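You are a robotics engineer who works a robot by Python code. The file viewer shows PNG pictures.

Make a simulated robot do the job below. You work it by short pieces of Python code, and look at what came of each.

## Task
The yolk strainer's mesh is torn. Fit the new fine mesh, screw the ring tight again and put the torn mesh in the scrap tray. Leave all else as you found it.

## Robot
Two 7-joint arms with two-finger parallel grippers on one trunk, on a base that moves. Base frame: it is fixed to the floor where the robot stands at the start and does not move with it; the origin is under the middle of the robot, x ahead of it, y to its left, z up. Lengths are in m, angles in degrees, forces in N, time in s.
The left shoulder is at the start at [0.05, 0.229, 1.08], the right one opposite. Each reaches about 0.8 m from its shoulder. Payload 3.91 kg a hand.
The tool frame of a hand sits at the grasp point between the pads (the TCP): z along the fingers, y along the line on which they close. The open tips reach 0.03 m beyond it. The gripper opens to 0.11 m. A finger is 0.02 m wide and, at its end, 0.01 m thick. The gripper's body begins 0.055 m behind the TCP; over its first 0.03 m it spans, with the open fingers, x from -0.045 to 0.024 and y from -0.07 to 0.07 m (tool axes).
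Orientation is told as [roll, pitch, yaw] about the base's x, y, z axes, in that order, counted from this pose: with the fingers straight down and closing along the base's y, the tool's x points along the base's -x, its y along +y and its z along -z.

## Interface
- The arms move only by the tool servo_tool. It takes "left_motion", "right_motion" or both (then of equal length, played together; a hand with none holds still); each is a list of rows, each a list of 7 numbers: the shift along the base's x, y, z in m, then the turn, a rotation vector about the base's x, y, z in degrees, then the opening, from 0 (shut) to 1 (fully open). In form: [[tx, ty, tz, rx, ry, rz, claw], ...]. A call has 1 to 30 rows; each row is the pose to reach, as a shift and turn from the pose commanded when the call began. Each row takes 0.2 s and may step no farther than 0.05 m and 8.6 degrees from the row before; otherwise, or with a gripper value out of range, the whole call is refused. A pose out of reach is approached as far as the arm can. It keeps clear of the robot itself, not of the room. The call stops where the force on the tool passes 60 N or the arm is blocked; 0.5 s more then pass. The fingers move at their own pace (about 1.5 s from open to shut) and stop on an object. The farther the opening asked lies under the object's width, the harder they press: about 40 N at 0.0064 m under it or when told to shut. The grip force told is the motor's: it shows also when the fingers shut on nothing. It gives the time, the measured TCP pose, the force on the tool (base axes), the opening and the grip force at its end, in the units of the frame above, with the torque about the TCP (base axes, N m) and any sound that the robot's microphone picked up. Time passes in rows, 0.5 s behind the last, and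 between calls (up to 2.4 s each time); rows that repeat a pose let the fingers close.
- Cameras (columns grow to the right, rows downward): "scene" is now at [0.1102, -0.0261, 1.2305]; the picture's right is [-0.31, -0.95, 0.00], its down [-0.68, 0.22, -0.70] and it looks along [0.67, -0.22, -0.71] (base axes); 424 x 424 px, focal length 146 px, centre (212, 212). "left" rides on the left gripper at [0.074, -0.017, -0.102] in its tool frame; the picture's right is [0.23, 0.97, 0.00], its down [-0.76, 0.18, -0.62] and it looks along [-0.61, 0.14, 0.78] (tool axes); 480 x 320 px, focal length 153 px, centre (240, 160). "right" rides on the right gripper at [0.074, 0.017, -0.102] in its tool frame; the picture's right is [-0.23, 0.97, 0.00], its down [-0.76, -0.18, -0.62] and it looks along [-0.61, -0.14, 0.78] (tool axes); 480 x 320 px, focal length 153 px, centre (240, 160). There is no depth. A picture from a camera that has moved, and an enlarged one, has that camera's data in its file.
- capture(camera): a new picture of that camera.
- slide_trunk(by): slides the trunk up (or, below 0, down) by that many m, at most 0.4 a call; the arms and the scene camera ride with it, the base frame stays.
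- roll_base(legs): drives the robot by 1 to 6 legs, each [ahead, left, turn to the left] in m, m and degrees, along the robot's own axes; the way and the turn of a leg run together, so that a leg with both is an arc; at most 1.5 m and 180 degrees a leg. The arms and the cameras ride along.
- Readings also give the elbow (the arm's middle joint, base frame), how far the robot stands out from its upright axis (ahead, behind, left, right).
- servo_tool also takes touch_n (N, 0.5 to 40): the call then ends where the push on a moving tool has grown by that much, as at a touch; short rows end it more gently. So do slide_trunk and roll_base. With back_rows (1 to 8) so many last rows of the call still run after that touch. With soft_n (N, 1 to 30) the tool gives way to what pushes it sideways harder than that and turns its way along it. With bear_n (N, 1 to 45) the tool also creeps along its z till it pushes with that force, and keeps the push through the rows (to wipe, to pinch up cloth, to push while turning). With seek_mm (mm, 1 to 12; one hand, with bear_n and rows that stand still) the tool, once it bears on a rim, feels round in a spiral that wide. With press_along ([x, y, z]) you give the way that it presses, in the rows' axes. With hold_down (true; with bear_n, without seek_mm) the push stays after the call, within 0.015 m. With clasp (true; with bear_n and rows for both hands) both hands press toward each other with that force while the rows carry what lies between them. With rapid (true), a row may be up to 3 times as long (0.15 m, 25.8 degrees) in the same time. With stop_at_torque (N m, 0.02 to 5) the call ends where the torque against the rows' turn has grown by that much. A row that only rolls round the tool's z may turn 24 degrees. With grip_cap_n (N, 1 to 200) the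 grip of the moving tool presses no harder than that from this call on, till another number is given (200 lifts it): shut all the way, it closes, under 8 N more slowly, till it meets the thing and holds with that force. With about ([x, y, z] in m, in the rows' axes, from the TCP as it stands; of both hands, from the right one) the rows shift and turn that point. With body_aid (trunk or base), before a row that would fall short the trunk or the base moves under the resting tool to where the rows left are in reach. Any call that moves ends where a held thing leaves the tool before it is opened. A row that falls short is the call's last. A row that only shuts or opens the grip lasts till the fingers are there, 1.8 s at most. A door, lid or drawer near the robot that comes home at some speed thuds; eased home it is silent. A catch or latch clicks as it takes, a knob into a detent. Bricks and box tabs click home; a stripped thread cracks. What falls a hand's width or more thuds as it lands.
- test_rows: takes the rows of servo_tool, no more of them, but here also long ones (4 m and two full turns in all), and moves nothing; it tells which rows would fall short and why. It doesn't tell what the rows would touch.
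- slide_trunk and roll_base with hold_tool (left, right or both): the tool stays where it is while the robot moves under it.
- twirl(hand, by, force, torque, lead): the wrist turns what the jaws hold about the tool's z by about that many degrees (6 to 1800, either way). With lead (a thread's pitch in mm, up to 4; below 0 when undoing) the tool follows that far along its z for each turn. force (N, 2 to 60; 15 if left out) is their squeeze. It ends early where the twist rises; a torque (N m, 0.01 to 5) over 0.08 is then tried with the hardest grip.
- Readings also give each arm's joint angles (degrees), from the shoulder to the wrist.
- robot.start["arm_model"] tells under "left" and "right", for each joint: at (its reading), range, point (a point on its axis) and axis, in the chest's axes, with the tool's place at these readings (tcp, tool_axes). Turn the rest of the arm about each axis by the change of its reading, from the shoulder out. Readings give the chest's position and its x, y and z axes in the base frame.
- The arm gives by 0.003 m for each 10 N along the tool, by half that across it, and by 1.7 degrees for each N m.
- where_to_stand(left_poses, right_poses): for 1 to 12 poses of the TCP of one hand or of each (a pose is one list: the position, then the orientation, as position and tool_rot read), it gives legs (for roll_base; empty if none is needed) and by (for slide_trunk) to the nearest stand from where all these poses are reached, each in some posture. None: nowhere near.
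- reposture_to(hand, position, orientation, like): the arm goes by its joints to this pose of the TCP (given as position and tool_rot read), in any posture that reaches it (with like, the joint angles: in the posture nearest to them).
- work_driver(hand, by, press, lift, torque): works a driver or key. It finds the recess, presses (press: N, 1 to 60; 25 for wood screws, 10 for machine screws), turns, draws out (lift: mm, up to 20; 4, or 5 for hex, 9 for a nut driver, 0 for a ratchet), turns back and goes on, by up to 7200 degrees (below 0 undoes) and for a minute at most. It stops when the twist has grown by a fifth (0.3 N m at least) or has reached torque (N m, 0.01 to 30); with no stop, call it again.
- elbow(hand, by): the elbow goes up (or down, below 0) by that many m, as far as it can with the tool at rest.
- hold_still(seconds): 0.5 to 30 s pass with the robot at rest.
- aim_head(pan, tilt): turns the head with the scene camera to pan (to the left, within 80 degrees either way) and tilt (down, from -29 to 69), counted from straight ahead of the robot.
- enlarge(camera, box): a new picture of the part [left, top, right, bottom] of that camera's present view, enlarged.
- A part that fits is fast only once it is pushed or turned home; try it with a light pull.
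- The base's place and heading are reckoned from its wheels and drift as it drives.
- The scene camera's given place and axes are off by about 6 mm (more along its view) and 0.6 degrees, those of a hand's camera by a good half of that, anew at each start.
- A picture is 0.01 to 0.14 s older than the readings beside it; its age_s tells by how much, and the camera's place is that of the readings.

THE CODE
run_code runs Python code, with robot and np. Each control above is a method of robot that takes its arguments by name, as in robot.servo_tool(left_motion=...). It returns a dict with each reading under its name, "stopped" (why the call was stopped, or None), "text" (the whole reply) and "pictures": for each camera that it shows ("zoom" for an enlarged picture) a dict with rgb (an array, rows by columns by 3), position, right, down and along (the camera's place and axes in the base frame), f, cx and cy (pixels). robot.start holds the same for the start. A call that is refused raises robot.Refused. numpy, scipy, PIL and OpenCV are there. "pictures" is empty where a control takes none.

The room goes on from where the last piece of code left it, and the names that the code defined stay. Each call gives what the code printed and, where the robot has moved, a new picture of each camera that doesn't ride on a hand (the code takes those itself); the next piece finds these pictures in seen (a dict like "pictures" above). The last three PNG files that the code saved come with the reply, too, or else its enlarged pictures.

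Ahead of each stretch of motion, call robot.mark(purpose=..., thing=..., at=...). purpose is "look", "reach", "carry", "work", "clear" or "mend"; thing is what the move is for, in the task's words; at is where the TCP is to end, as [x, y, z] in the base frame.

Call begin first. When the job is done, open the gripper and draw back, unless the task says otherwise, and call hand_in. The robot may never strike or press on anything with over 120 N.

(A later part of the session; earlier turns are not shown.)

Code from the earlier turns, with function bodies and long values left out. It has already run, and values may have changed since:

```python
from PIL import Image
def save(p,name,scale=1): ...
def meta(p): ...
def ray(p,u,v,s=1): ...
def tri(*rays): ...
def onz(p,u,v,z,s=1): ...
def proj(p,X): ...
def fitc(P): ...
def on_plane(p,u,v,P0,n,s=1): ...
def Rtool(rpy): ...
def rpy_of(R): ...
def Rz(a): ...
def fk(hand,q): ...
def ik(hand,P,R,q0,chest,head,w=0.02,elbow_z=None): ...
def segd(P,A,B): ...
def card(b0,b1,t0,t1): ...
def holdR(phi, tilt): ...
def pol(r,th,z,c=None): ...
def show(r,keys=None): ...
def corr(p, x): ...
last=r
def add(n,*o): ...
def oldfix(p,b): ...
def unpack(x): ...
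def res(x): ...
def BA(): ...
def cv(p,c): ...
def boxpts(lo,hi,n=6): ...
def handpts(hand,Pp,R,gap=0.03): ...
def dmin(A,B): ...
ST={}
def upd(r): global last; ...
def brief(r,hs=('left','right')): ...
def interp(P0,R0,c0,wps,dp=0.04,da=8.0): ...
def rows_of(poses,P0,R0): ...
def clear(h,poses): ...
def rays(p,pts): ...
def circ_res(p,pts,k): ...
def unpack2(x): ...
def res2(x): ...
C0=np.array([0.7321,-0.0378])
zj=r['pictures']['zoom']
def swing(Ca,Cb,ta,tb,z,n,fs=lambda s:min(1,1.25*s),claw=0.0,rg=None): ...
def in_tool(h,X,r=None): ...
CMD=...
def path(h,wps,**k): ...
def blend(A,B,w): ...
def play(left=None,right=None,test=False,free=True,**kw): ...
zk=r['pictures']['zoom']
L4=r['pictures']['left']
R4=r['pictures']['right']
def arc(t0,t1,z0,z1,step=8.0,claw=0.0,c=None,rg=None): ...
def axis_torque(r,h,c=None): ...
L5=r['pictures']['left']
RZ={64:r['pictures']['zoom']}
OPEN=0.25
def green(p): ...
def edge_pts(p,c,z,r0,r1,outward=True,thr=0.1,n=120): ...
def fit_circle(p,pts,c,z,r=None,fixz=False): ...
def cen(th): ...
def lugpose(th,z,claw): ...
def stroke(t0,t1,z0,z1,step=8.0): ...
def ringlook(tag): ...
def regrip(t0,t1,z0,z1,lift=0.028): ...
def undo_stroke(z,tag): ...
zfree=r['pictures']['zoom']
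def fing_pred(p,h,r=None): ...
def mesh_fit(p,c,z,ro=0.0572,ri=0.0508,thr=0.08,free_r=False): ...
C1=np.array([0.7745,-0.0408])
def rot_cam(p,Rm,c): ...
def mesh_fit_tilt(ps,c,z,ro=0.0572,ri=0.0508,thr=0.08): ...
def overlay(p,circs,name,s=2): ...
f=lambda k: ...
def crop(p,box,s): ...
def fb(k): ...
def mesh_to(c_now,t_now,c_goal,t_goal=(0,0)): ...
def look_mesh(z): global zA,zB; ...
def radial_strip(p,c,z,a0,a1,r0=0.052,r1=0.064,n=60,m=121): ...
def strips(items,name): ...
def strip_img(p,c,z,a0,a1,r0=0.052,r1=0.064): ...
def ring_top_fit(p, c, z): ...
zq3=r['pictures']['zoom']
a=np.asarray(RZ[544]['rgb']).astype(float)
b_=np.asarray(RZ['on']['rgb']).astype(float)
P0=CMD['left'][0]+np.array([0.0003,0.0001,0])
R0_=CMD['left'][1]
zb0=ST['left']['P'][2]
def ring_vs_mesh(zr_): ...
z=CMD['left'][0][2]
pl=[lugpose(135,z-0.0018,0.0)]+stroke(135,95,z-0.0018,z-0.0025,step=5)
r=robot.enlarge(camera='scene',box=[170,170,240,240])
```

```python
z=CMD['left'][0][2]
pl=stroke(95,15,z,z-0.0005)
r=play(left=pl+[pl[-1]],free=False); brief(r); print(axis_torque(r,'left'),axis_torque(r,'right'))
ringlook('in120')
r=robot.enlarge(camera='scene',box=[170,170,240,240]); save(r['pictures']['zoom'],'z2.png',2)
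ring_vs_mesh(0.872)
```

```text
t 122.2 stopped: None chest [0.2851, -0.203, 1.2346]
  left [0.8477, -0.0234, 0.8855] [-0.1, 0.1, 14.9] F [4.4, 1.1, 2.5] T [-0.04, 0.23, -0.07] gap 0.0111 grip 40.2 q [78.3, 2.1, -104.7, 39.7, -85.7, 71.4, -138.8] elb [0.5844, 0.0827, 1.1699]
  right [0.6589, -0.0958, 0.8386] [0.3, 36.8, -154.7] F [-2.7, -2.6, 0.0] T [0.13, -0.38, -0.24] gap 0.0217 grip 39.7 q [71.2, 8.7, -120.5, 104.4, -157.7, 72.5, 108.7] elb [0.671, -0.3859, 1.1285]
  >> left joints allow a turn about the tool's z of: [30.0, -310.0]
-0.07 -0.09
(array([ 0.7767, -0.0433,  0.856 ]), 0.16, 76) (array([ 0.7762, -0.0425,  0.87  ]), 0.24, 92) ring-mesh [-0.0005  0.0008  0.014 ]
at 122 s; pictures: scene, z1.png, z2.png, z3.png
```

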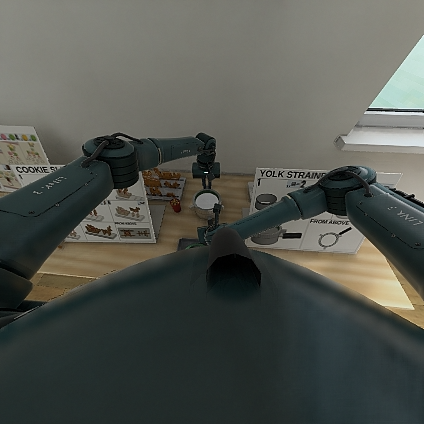

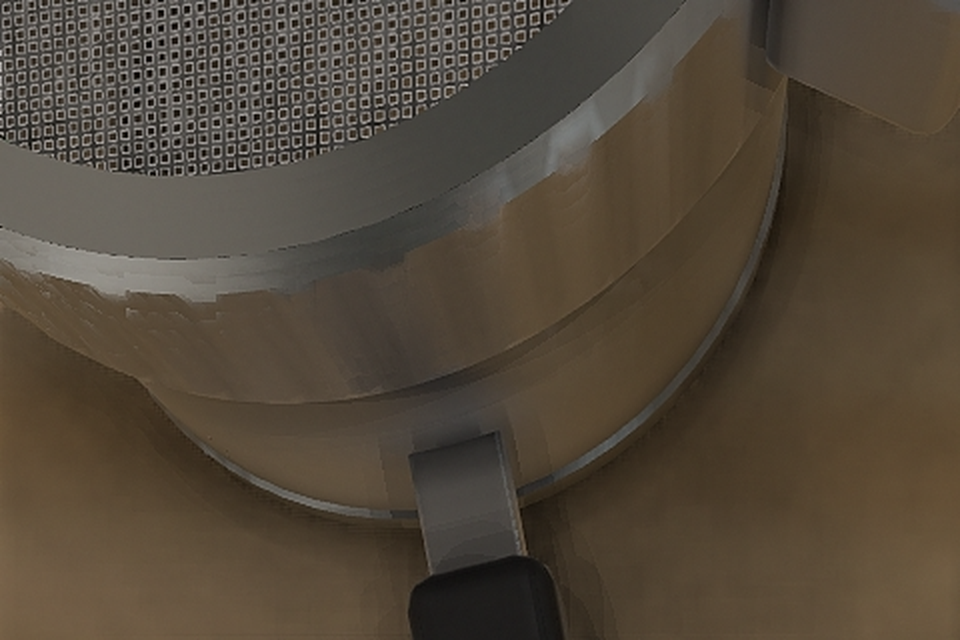

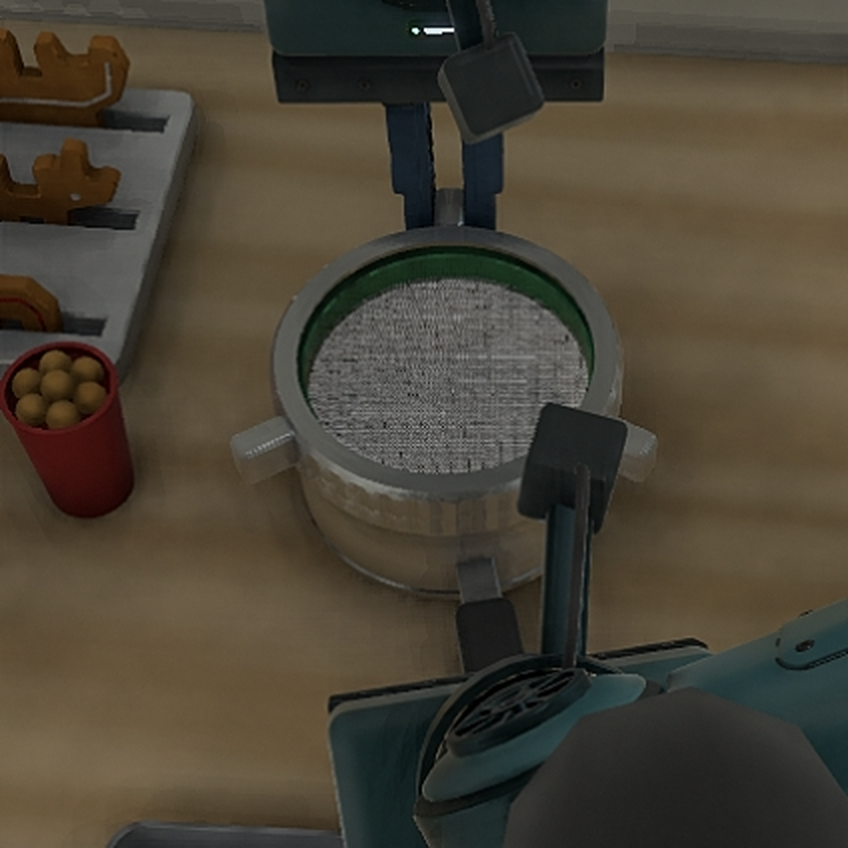

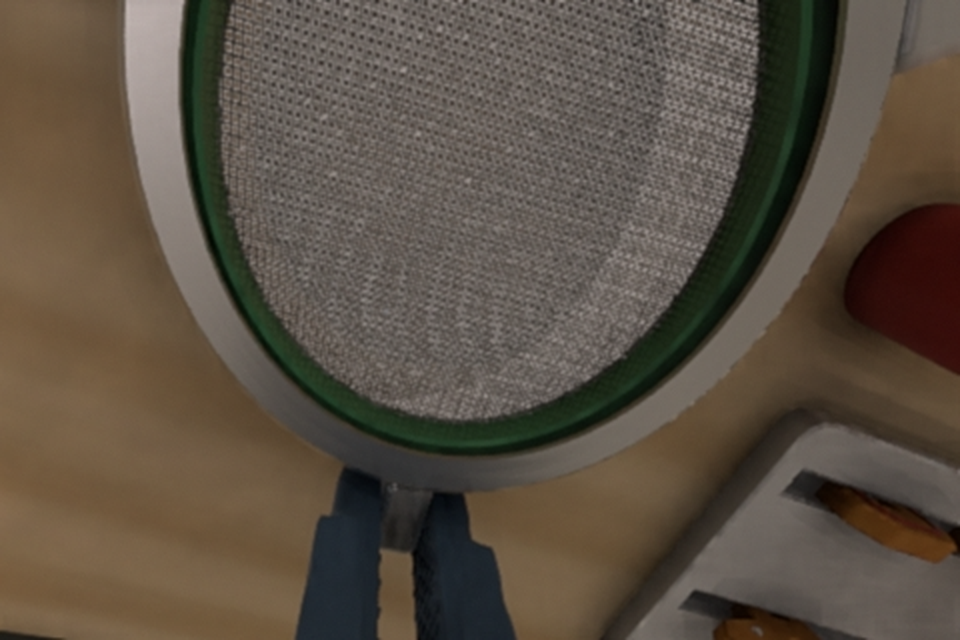

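```python
CA=np.array([0.7763,-0.0425]); CB=np.array([0.7752,-0.0404])
def do_stroke(z,tag,t1=15,**kw):
    P0,R0_=CMD['left']
    robot.mark(purpose='reach',thing='next ring lug',at=[float(v) for v in lugpose(135,z,0)[0]])
    pl=regrip(15,135,P0[2]+0.001,z); pl[0]=(P0,R0_,OPEN)
    r=play(left=pl+[lugpose(135,z,0.0)],free=False); brief(r,['left'])
    assert abs(r['left_finger_gap']-0.0112)<0.001 and np.linalg.norm(r['left_wrist_force'])<8
    robot.mark(purpose='work',thing='ring (screw on)',at=[float(v) for v in lugpose(t1,z,0)[0]])
    pl=stroke(135,t1,z,z-0.0012*(135-t1)/120)
    r=play(left=pl,free=False,**kw); brief(r); print(axis_torque(r,'left'),axis_torque(r,'right'))
    ringlook(tag)
    r=robot.enlarge(camera='scene',box=[170,170,240,240]); save(r['pictures']['zoom'],'z2.png',2)
print(CMD['left'][0])
CMD['left']=(CMD['left'][0]+[0,0,0.002],CMD['left'][1])
do_stroke(0.8843,'in240')
```

```text
[ 0.84708533 -0.02359915  0.8819    ]
t 127.4 stopped: None chest [0.2837, -0.2026, 1.229]
  left [0.7242, 0.0115, 0.8839] [-0.2, -0.1, 134.8] F [-1.2, -0.1, -0.1] T [0.01, 0.04, 0.02] gap 0.0111 grip 39.8 q [87.1, 26.4, -114.6, 88.9, -92.5, 64.0, 6.5] elb [0.5423, 0.2081, 1.2057]
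  >> left joints allow a turn about the tool's z of: [170.0, -160.0]
t 130.8 stopped: None chest [0.2837, -0.2027, 1.2289]
  left [0.8483, -0.0233, 0.8825] [0.1, 0.1, 14.7] F [-0.6, 0.2, 0.8] T [0.01, 0.03, -0.08] gap 0.0111 grip 40.1 q [79.4, 2.3, -105.7, 40.7, -84.8, 71.7, -138.1] elb [0.5886, 0.0873, 1.165]
  right [0.6593, -0.0966, 0.8381] [0.1, 36.9, -154.9] F [0.5, -2.3, 0.7] T [0.22, -0.08, -0.25] gap 0.0217 grip 39.5 q [72.1, 9.1, -119.9, 105.4, -156.8, 73.0, 108.5] elb [0.6736, -0.3877, 1.1231]
  >> left joints allow a turn about the tool's z of: [30.0, -310.0]
-0.05 0.04
at 131 s; pictures: scene, z1.png, z2.png
```

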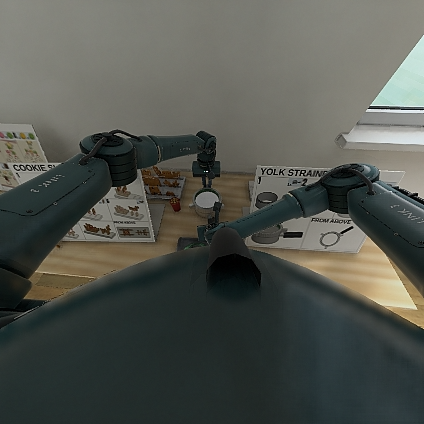

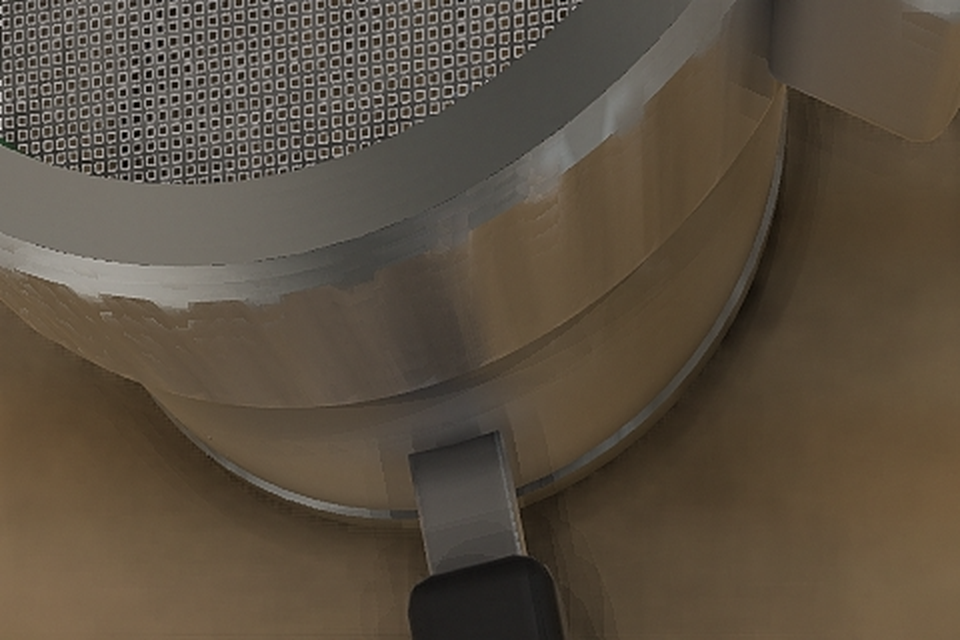

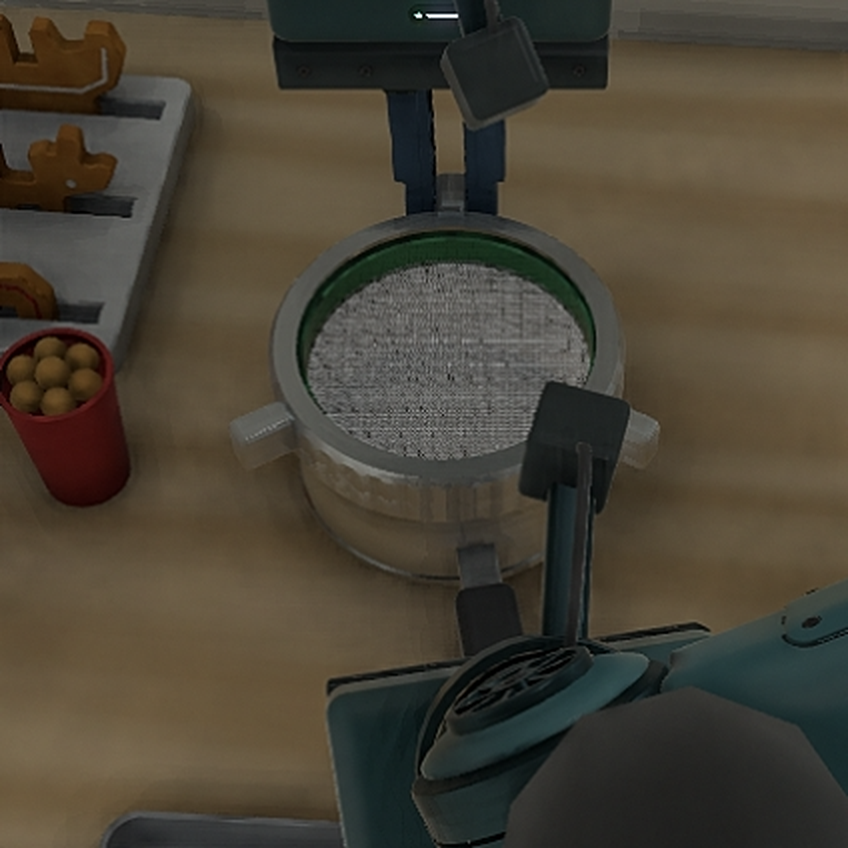

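```python
do_stroke(0.8833,'in360',stop_at_torque=0.6)
if not last['stopped']: do_stroke(0.8823,'in480',stop_at_torque=0.6)
```

```text
t 136.2 stopped: None chest [0.2841, -0.2035, 1.2289]
  left [0.7225, 0.0097, 0.8809] [-0.2, 0.1, 135.2] F [1.3, 0.6, -0.2] T [-0.01, 0.04, -0.01] gap 0.0111 grip 40.3 q [86.7, 26.2, -114.7, 88.8, -92.9, 63.8, 7.1] elb [0.5406, 0.2089, 1.2046]
  >> left joints allow a turn about the tool's z of: [170.0, -160.0]
t 139.8 stopped: None chest [0.2849, -0.2032, 1.2367]
  left [0.8477, -0.0236, 0.8807] [0.2, 0.1, 14.8] F [-0.2, 1.3, 0.0] T [0.0, -0.07, -0.06] gap 0.0111 grip 39.9 q [78.3, 1.6, -106.0, 39.1, -84.8, 70.9, -138.9] elb [0.5831, 0.083, 1.1678]
  right [0.6595, -0.0965, 0.8381] [0.2, 36.7, -154.9] F [0.4, -1.5, -0.2] T [0.01, 0.15, -0.28] gap 0.0217 grip 39.7 q [71.3, 8.8, -120.4, 104.2, -157.6, 72.2, 108.7] elb [0.6709, -0.3878, 1.1305]
  >> left joints allow a turn about the tool's z of: [30.0, -310.0]
0.04 -0.09
t 144.9 stopped: None chest [0.2851, -0.2027, 1.2402]
  left [0.7231, 0.0107, 0.8809] [-0.2, 0.2, 134.9] F [0.2, 0.0, 0.0] T [-0.04, 0.05, 0.01] gap 0.0111 grip 40.0 q [83.5, 26.5, -112.3, 87.5, -95.5, 64.6, 6.4] elb [0.5377, 0.209, 1.1997]
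  >> left joints allow a turn about the tool's z of: [170.0, -160.0]
t 148.3 stopped: None chest [0.2849, -0.2027, 1.2403]
  left [0.8472, -0.0232, 0.8798] [0.2, 0.2, 14.5] F [0.0, 3.1, 1.2] T [-0.08, 0.08, -0.1] gap 0.0111 grip 40.2 q [77.2, 1.0, -104.5, 37.7, -86.3, 71.1, -139.9] elb [0.5849, 0.0831, 1.1676]
  right [0.6594, -0.0965, 0.8381] [0.1, 36.7, -155.0] F [0.4, -1.3, 0.1] T [0.0, 0.09, -0.29] gap 0.0217 grip 40.1 q [70.8, 8.7, -120.6, 103.6, -158.0, 71.9, 108.8] elb [0.671, -0.3878, 1.1294]
  >> left joints allow a turn about the tool's z of: [30.0, -310.0]
0.13 -0.12
at 148 s; pictures: scene, z1.png, z2.png
```

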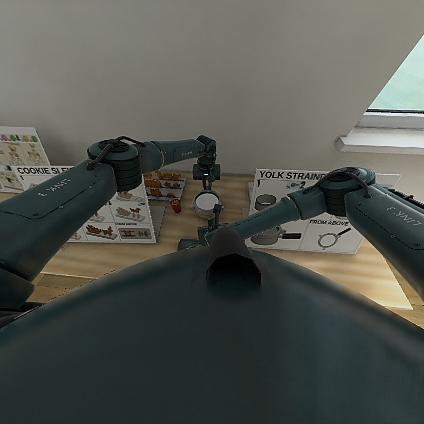

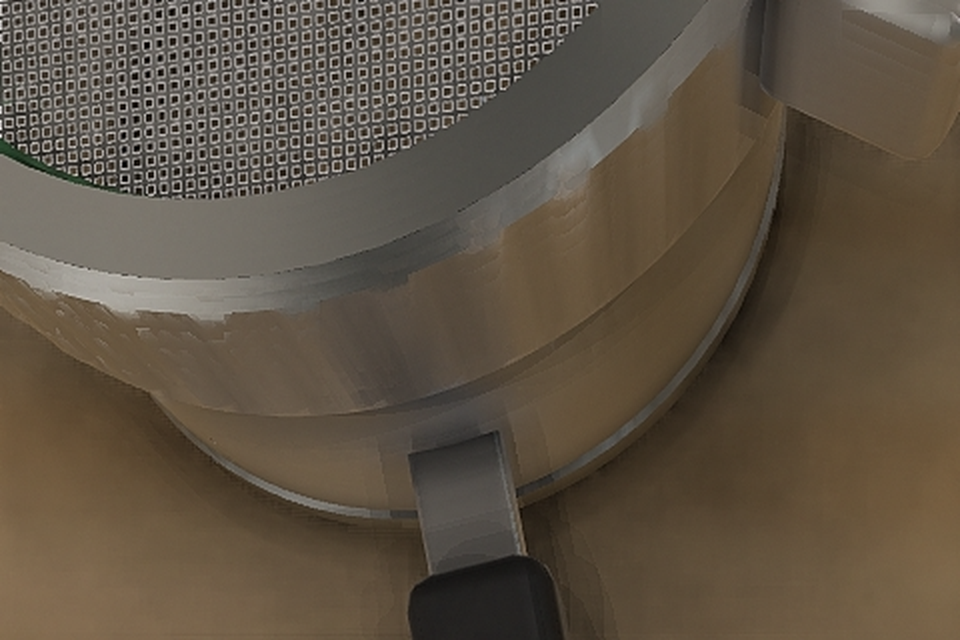

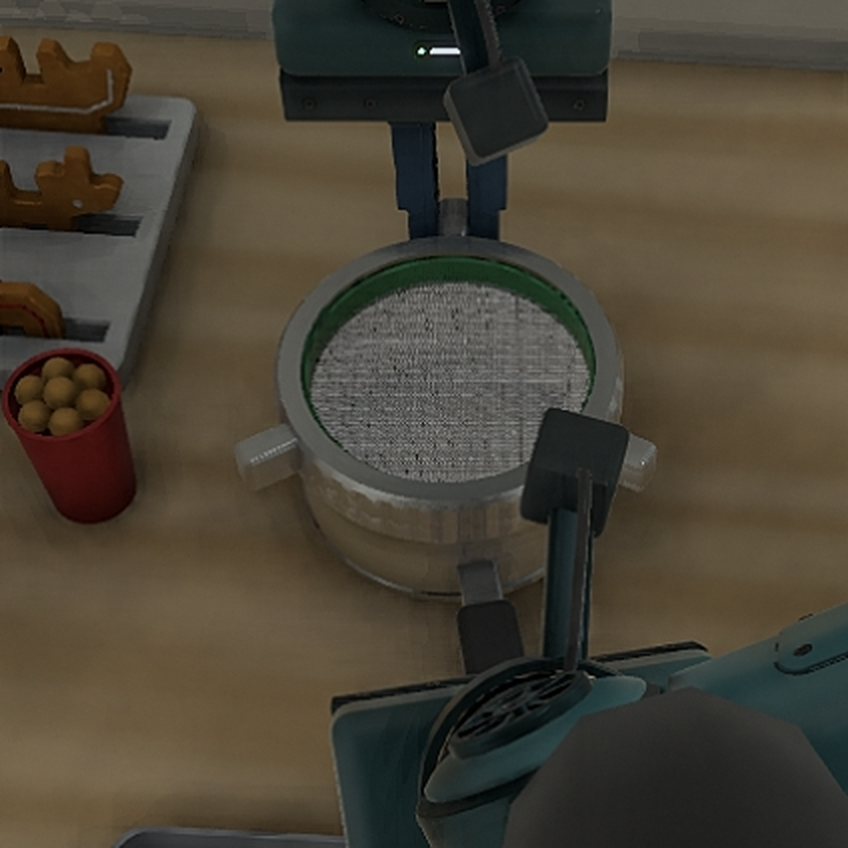

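```python
do_stroke(0.8818,'in600',stop_at_torque=0.6)
```

```text
t 153.4 stopped: None chest [0.2858, -0.2029, 1.2304]
  left [0.7226, 0.0094, 0.8802] [-0.3, 0.1, 135.0] F [0.8, 1.5, 0.3] T [-0.1, 0.06, 0.0] gap 0.0111 grip 39.5 q [87.0, 26.0, -115.4, 88.6, -92.7, 63.2, 7.0] elb [0.5417, 0.2071, 1.2059]
  >> left joints allow a turn about the tool's z of: [170.0, -160.0]
  (resync left 0.0716 58.0 )
t 155.7 stopped: stopped in row 9 (left hand): the torque grew by the amount asked; the commanded pose is now the measured one chest [0.2857, -0.2028, 1.2303]
  left [0.7978, 0.0281, 0.881] [0.0, 0.3, 73.0] F [-0.2, 0.5, 0.9] T [-0.06, -0.05, 0.04] gap 0.0115 grip 39.8 q [83.0, 18.3, -110.2, 64.8, -86.2, 66.9, -72.0] elb [0.5622, 0.1702, 1.1884]
  right [0.6598, -0.0958, 0.8381] [0.1, 36.8, -155.6] F [-0.3, 0.6, 0.5] T [-0.11, -0.04, 0.03] gap 0.0217 grip 40.1 q [71.7, 8.8, -119.7, 104.8, -156.9, 73.4, 108.8] elb [0.6714, -0.3896, 1.1258]
  >> left joints allow a turn about the tool's z of: [100.0, -240.0]
  >> stopped in row 9 (left hand): the torque grew by the amount asked; the commanded pose is now the measured one
0.07 -0.06
at 156 s; pictures: scene, z1.png, z2.png
```

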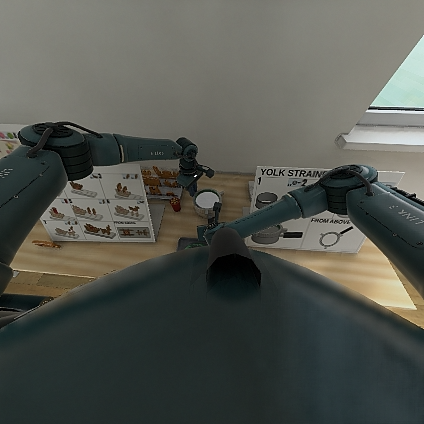

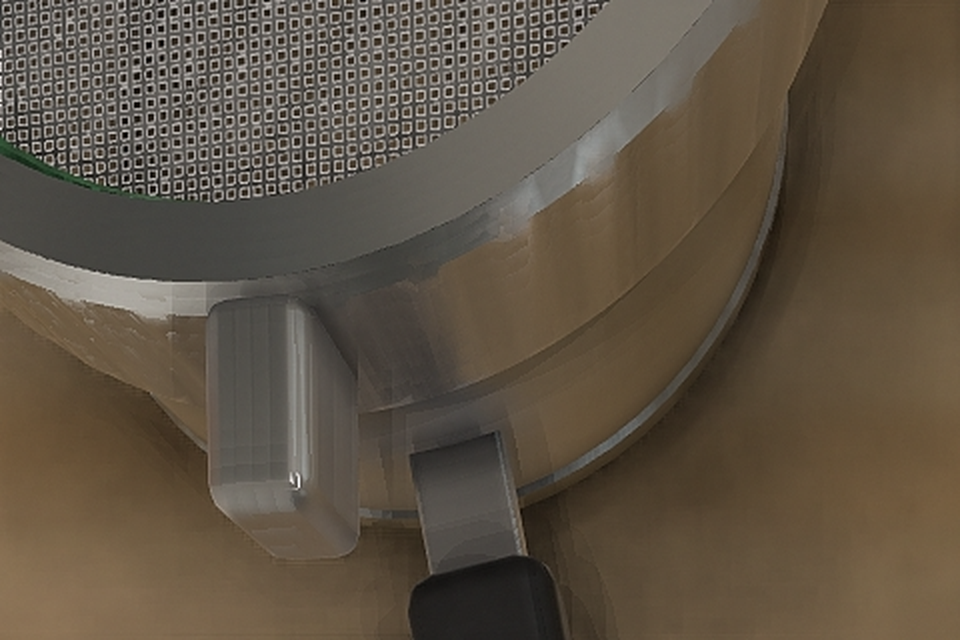

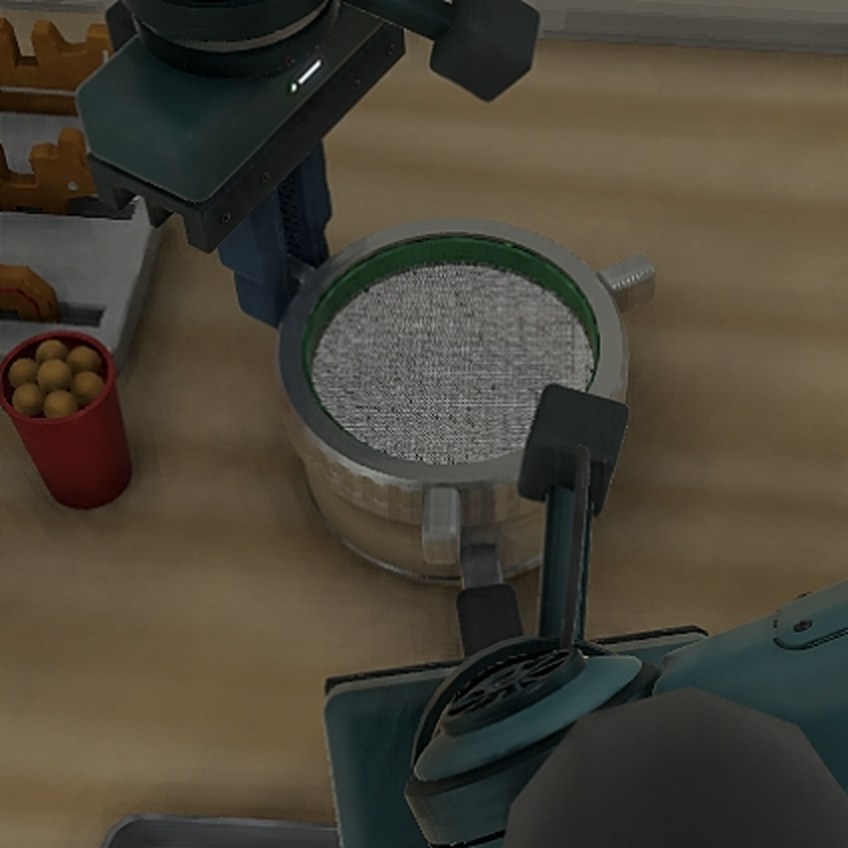

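```python
def turn_from_now(dth,step=1.0,dz=0.0):
    P0,R0_=CMD['left']; c=np.r_[CT,P0[2]]; n=int(np.ceil(abs(dth)/step))
    return [(c+Rz(dth*i/n)@(P0-c)+[0,0,dz*i/n],Rz(dth*i/n)@R0_,0.0) for i in range(1,n+1)]
CT=(ST['left']['P']+ST['left']['R'][:,0]*0.0738)[:2]; print(CT)
pl=turn_from_now(-8)
r=play(left=pl+[pl[-1]]*2,free=False,stop_at_torque=1.0); brief(r); print(axis_torque(r,'left',CT),axis_torque(r,'right',CT))
def lug_angle_pic():
    p=robot.capture(camera='right')['pictures']['right']
    Image.fromarray(np.vstack([np.asarray(crop(q,(160,35,280,115),8)) for q in (R4,p)])).save('z1.png'); return p
Rt=lug_angle_pic()
ring_vs_mesh(0.868)
pc=cv(L4,'left'); m=fit_circle(pc,edge_pts(pc,C1,0.856,0.044,0.056,False,0.06),C1,0.856,0.0508); g=ring_top_fit(pc,m[0][:2],0.868); print('as found',m,g,np.round(g[0]-m[0],4))
Lt=robot.capture(camera='left')['pictures']['left']; pc=cv(Lt,'left'); m=fit_circle(pc,edge_pts(pc,C1,0.856,0.044,0.056,False,0.06),C1,0.856,0.0508); g=ring_top_fit(pc,m[0][:2],0.868); print('now',m,g,np.round(g[0]-m[0],4))
```

```text
[ 0.77622326 -0.04247432]
t 159.0 stopped: None chest [0.2855, -0.2029, 1.2304]
  left [0.8048, 0.0224, 0.8798] [0.3, 0.7, 66.6] F [-6.5, -2.6, 2.3] T [-0.03, -0.02, 0.88] gap 0.0122 grip 40.6 q [82.3, 16.3, -109.3, 61.2, -85.3, 67.8, -80.2] elb [0.566, 0.1623, 1.1829]
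  right [0.6623, -0.095, 0.8383] [0.3, 36.9, -157.8] F [5.2, 4.2, -0.1] T [0.02, 0.06, -0.97] gap 0.0217 grip 39.8 q [71.3, 8.3, -119.1, 103.9, -156.2, 74.6, 109.8] elb [0.6673, -0.3854, 1.1212]
  >> left joints allow a turn about the tool's z of: [90.0, -250.0]
1.23 -1.18
(array([ 0.7825, -0.0481,  0.8551]), 0.16, 23) (array([ 0.782 , -0.0484,  0.8663]), 0.21, 94) ring-mesh [-0.0005 -0.0003  0.0112]
as found (array([ 0.7749, -0.041 ,  0.8577]), 0.13, 77) (array([ 0.7741, -0.0404,  0.8669]), 0.29, 91) [-0.0008  0.0006  0.0092]
now (array([ 0.7824, -0.0482,  0.8562]), 0.08, 25) (array([ 0.7821, -0.0488,  0.8669]), 0.31, 94) [-0.0003 -0.0006  0.0107]
at 159 s; pictures: scene, z1.png, z3.png
```

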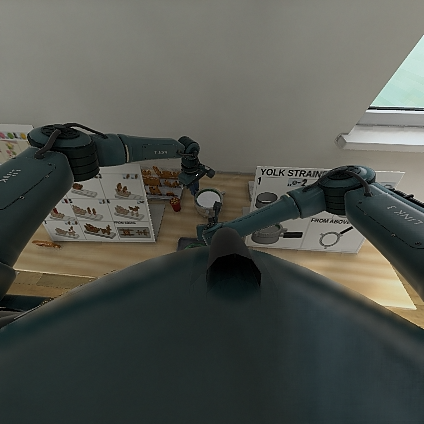

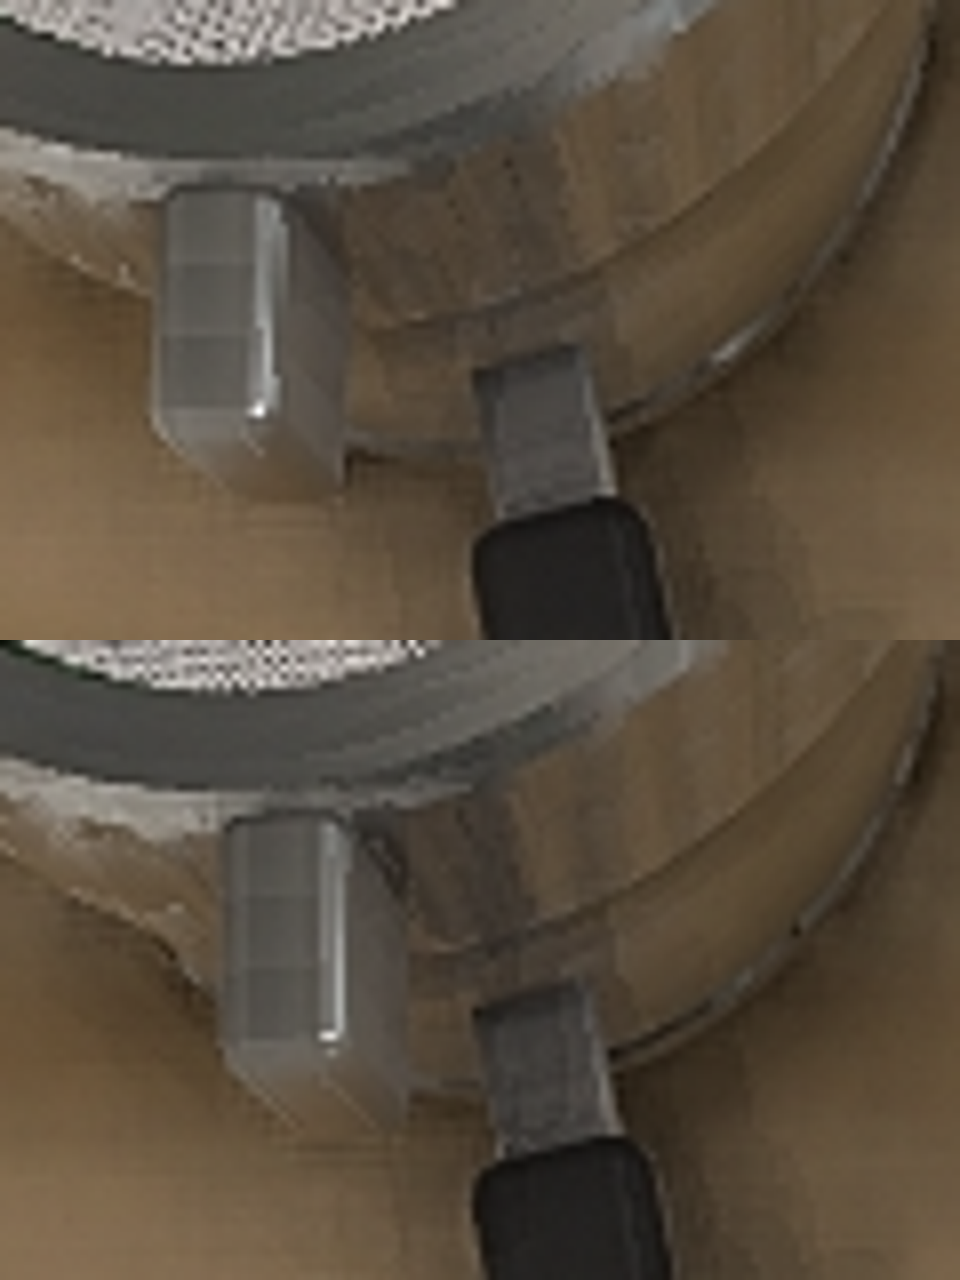

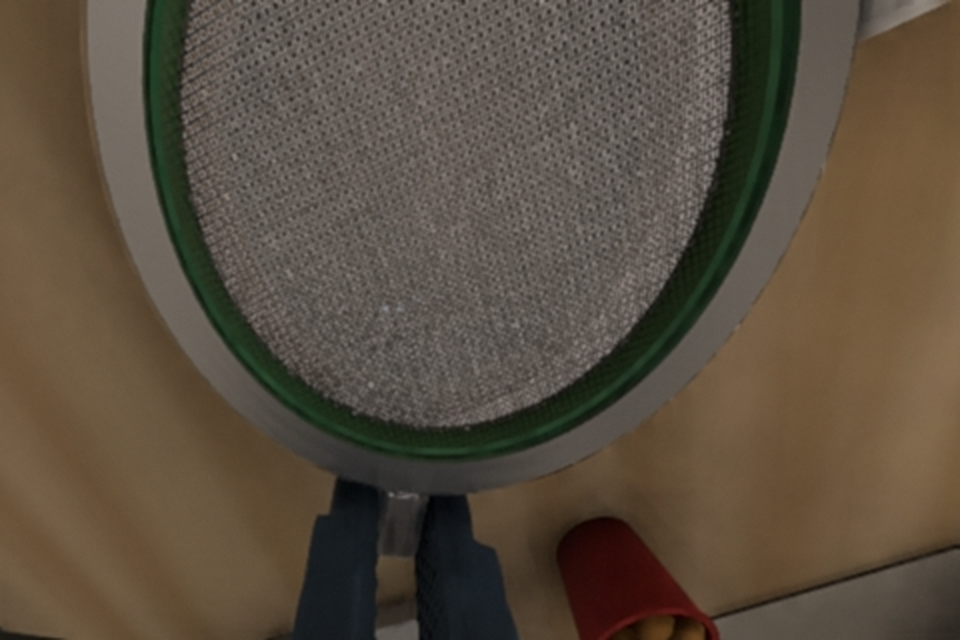

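```python
ringlook('t1')
pl=turn_from_now(-3,step=0.75)
r=play(left=pl+[pl[-1]]*2,free=False,stop_at_torque=0.4); brief(r); print(axis_torque(r,'left',CT),axis_torque(r,'right',CT))
ringlook('t2')
Image.fromarray(np.vstack([np.asarray(crop(RZ[k],(60,80,330,300),2)) for k in ('in600','t1','t2')])).save('z1.png')
r=robot.enlarge(camera='scene',box=[185,183,230,228]); save(r['pictures']['zoom'],'z2.png',2)
```

```text
t 160.3 stopped: None chest [0.2856, -0.2029, 1.2303]
  left [0.8078, 0.0206, 0.8802] [0.2, 0.6, 63.6] F [-8.5, -2.7, 0.8] T [0.04, 0.01, 0.89] gap 0.0131 grip 40.1 q [82.2, 15.7, -109.2, 60.4, -85.4, 67.9, -83.5] elb [0.5664, 0.1588, 1.182]
  right [0.664, -0.0948, 0.8388] [0.2, 36.9, -158.2] F [6.2, 3.0, 0.2] T [-0.1, 0.1, -1.2] gap 0.0217 grip 39.9 q [71.2, 8.3, -119.0, 103.8, -156.1, 74.8, 110.0] elb [0.6715, -0.3854, 1.1216]
  >> left joints allow a turn about the tool's z of: [80.0, -260.0]
1.34 -1.21
at 160 s; pictures: scene, z1.png, z2.png
```

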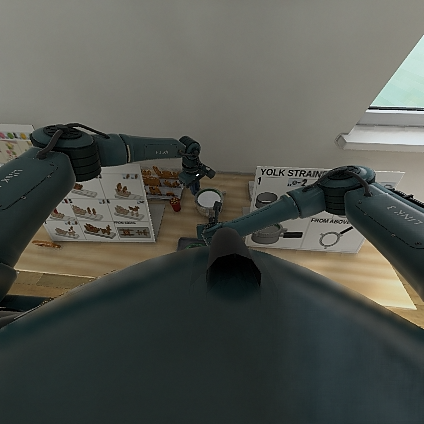

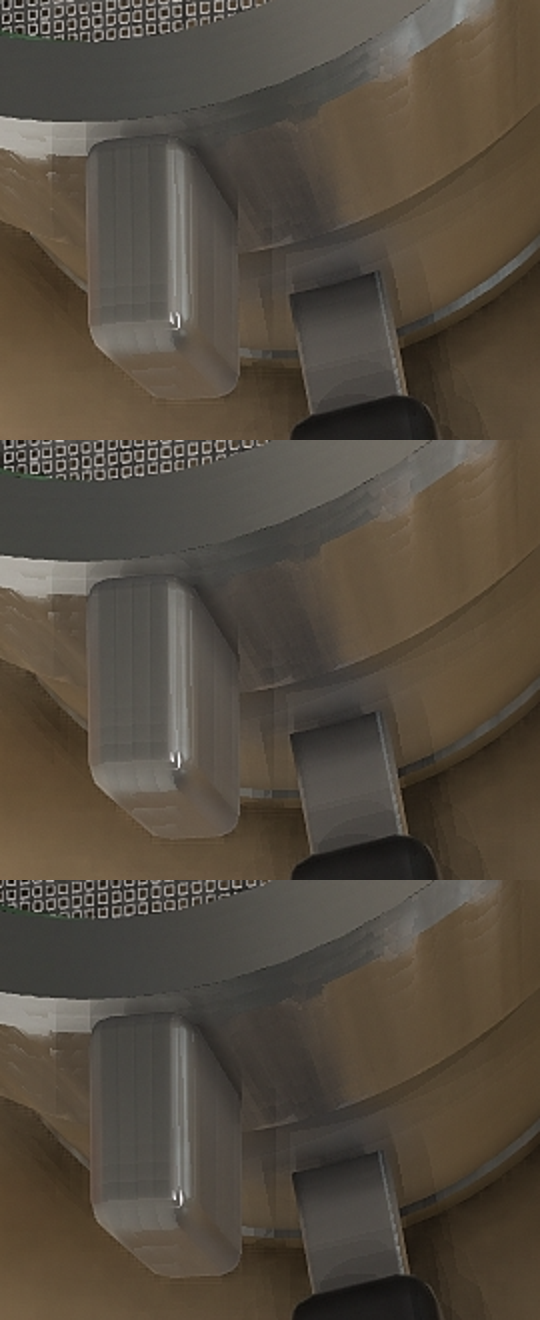

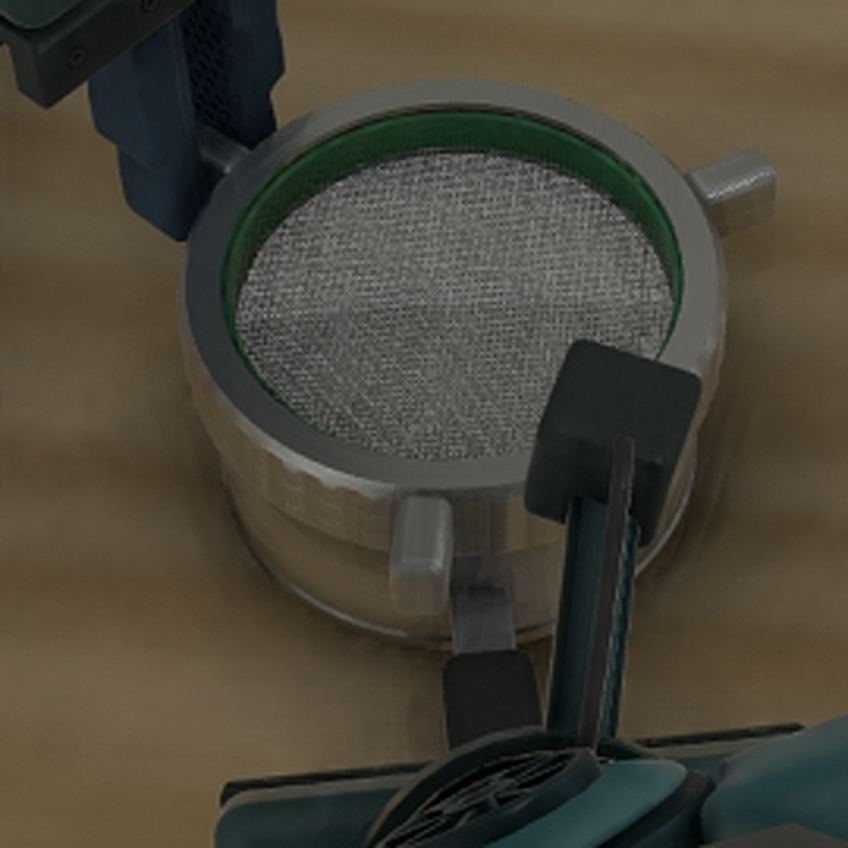

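```python
pl=turn_from_now(9.5,step=3.2)
robot.mark(purpose='clear',thing='strainer handle',at=[0.58,-0.30,1.0])
r=play(left=pl,free=False); brief(r); print(axis_torque(r,'left',CT),axis_torque(r,'right',CT))
ringlook('t3')
P0,R0_=CMD['right']
pr=[(P0,R0_,0.38)]+interp(P0,R0_,0.38,[(P0+[-0.003,-0.001,0.05],R0_,0.38,2),([0.615,-0.14,0.945],holdR(210,26),0.55),([0.58,-0.30,1.0],Rtool([0,0,-140]),1.0)],dp=0.04)
print(clear('right',pr),play(right=pr,test=True))
if abs(axis_torque(r,'left',CT))<0.5:
    r=play(right=pr); brief(r)
    r=robot.enlarge(camera='scene',box=[170,170,240,240]); ze1=r['pictures']['zoom']; save(ze1,'z2.png',2)
    ring_vs_mesh(0.869)
```

```text
t 161.3 stopped: None chest [0.2857, -0.2029, 1.2303]
  left [0.8003, 0.0271, 0.8811] [-0.1, 0.4, 71.8] F [0.5, -0.6, -0.2] T [-0.13, 0.0, 0.24] gap 0.0112 grip 39.9 q [82.7, 18.1, -109.7, 64.2, -86.4, 67.0, -73.5] elb [0.5619, 0.1684, 1.185]
  right [0.6595, -0.0961, 0.8383] [0.2, 36.9, -156.0] F [0.2, 0.9, 0.7] T [-0.03, -0.25, -0.26] gap 0.0217 grip 39.8 q [71.6, 8.7, -119.7, 104.7, -156.8, 73.7, 109.1] elb [0.6713, -0.3849, 1.1224]
  >> left joints allow a turn about the tool's z of: [90.0, -250.0]
0.19 -0.35
0.047 every row is in reach
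t 164.3 stopped: None chest [0.2861, -0.2024, 1.2287]
  left [0.8005, 0.0276, 0.8811] [-0.1, 0.4, 71.7] F [1.0, 0.5, 0.3] T [-0.18, -0.11, 0.08] gap 0.0114 grip 39.9 q [82.8, 18.2, -109.5, 64.4, -86.4, 67.3, -73.7] elb [0.5609, 0.1705, 1.1857]
  right [0.5814, -0.298, 0.9992] [0.7, 0.0, -140.9] F [0.3, -0.3, 0.5] T [-0.02, 0.03, 0.03] gap 0.1102 grip 0.0 q [98.0, 48.0, -108.4, 142.1, -96.7, 78.9, 66.9] elb [0.6399, -0.5878, 1.2512]
  >> right joints allow a turn about the tool's z of: [100.0, -240.0]
(array([ 0.7786, -0.0455,  0.8555]), 0.18, 73) (array([ 0.7778, -0.0455,  0.8661]), 0.2, 92) ring-mesh [-0.0008  0.      0.0106]
at 164 s; pictures: scene, z1.png, z2.png, z3.png
```

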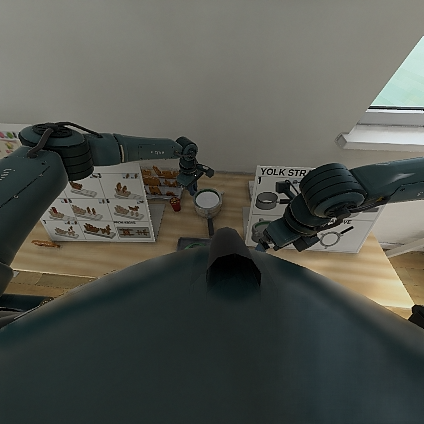

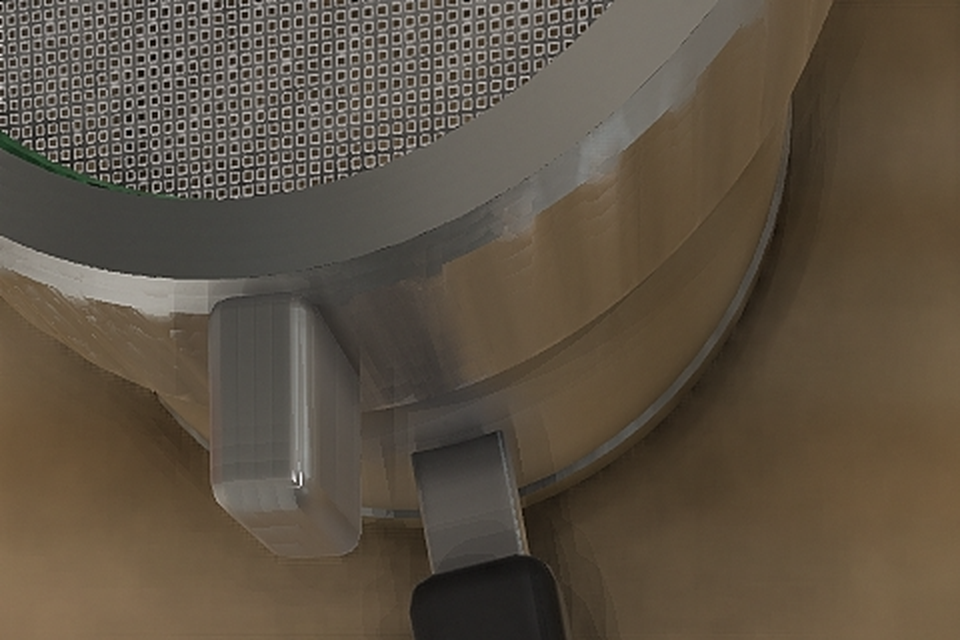

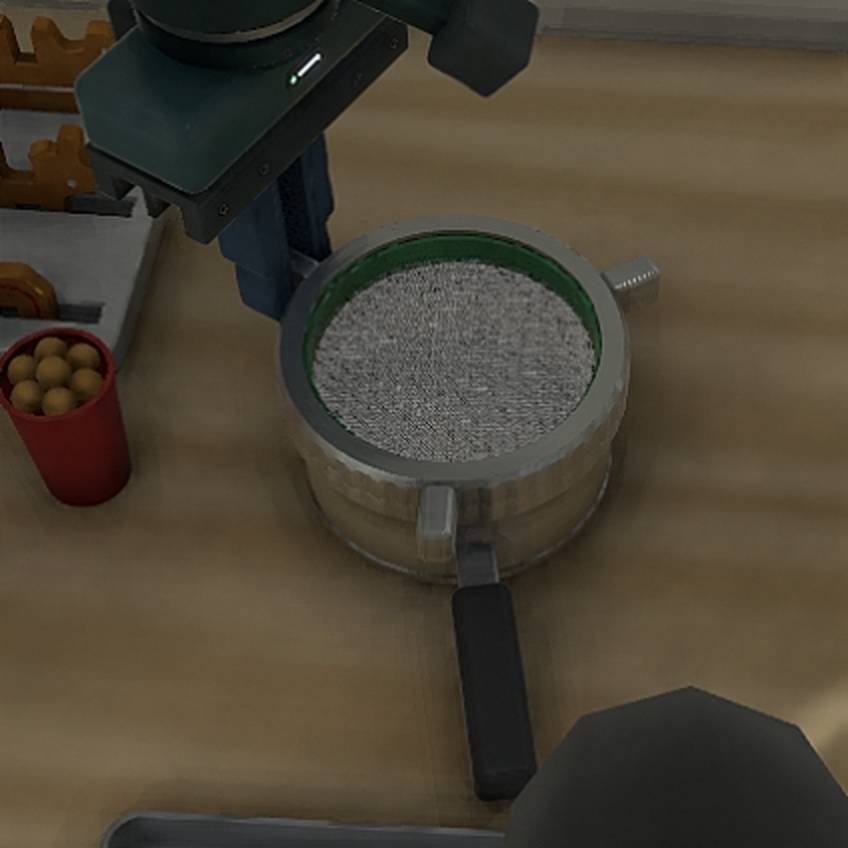

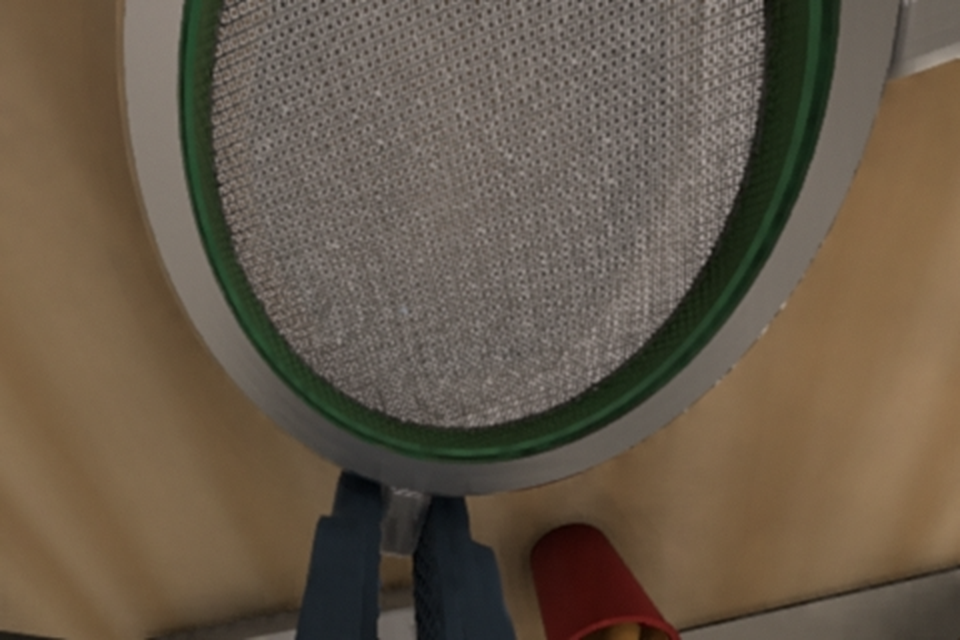

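```python
def enh(im,g=1.7): return np.clip(np.asarray(im).astype(float)*g,0,255).astype(np.uint8)
Image.fromarray(np.hstack([enh(crop(zk,(150,105,300,310),4)),enh(crop(ze1,(156,99,306,304),4))])).save('z1.png')
zj2=robot.enlarge(camera='left',box=[130,30,370,190])['pictures']['zoom']
Image.fromarray(np.vstack([enh(crop(zj,(60,60,480,240),2),1.4),enh(crop(zj2,(60,60,480,240),2),1.4)])).save('z2.png')
for nm,p,c in (('found',zj,C0),('now',zj2,np.array([0.778,-0.045]))):
    pc=cv(p,'left')
    m=fit_circle(pc,edge_pts(pc,c,0.856,0.044,0.056,False,0.06),c,0.856,0.0508); g=ring_top_fit(pc,m[0][:2],0.868); print(nm,m,g,np.round(g[0]-m[0],4))
```

```text
found (array([ 0.7324, -0.0359,  0.8584]), 0.43, 68) (array([ 0.7317, -0.0382,  0.8662]), 0.23, 77) [-0.0007 -0.0023  0.0078]
now (array([ 0.7788, -0.0461,  0.8561]), 0.2, 67) (array([ 0.7778, -0.0456,  0.8661]), 0.18, 76) [-0.001   0.0005  0.01  ]
at 164 s; pictures: z1.png, z2.png
```

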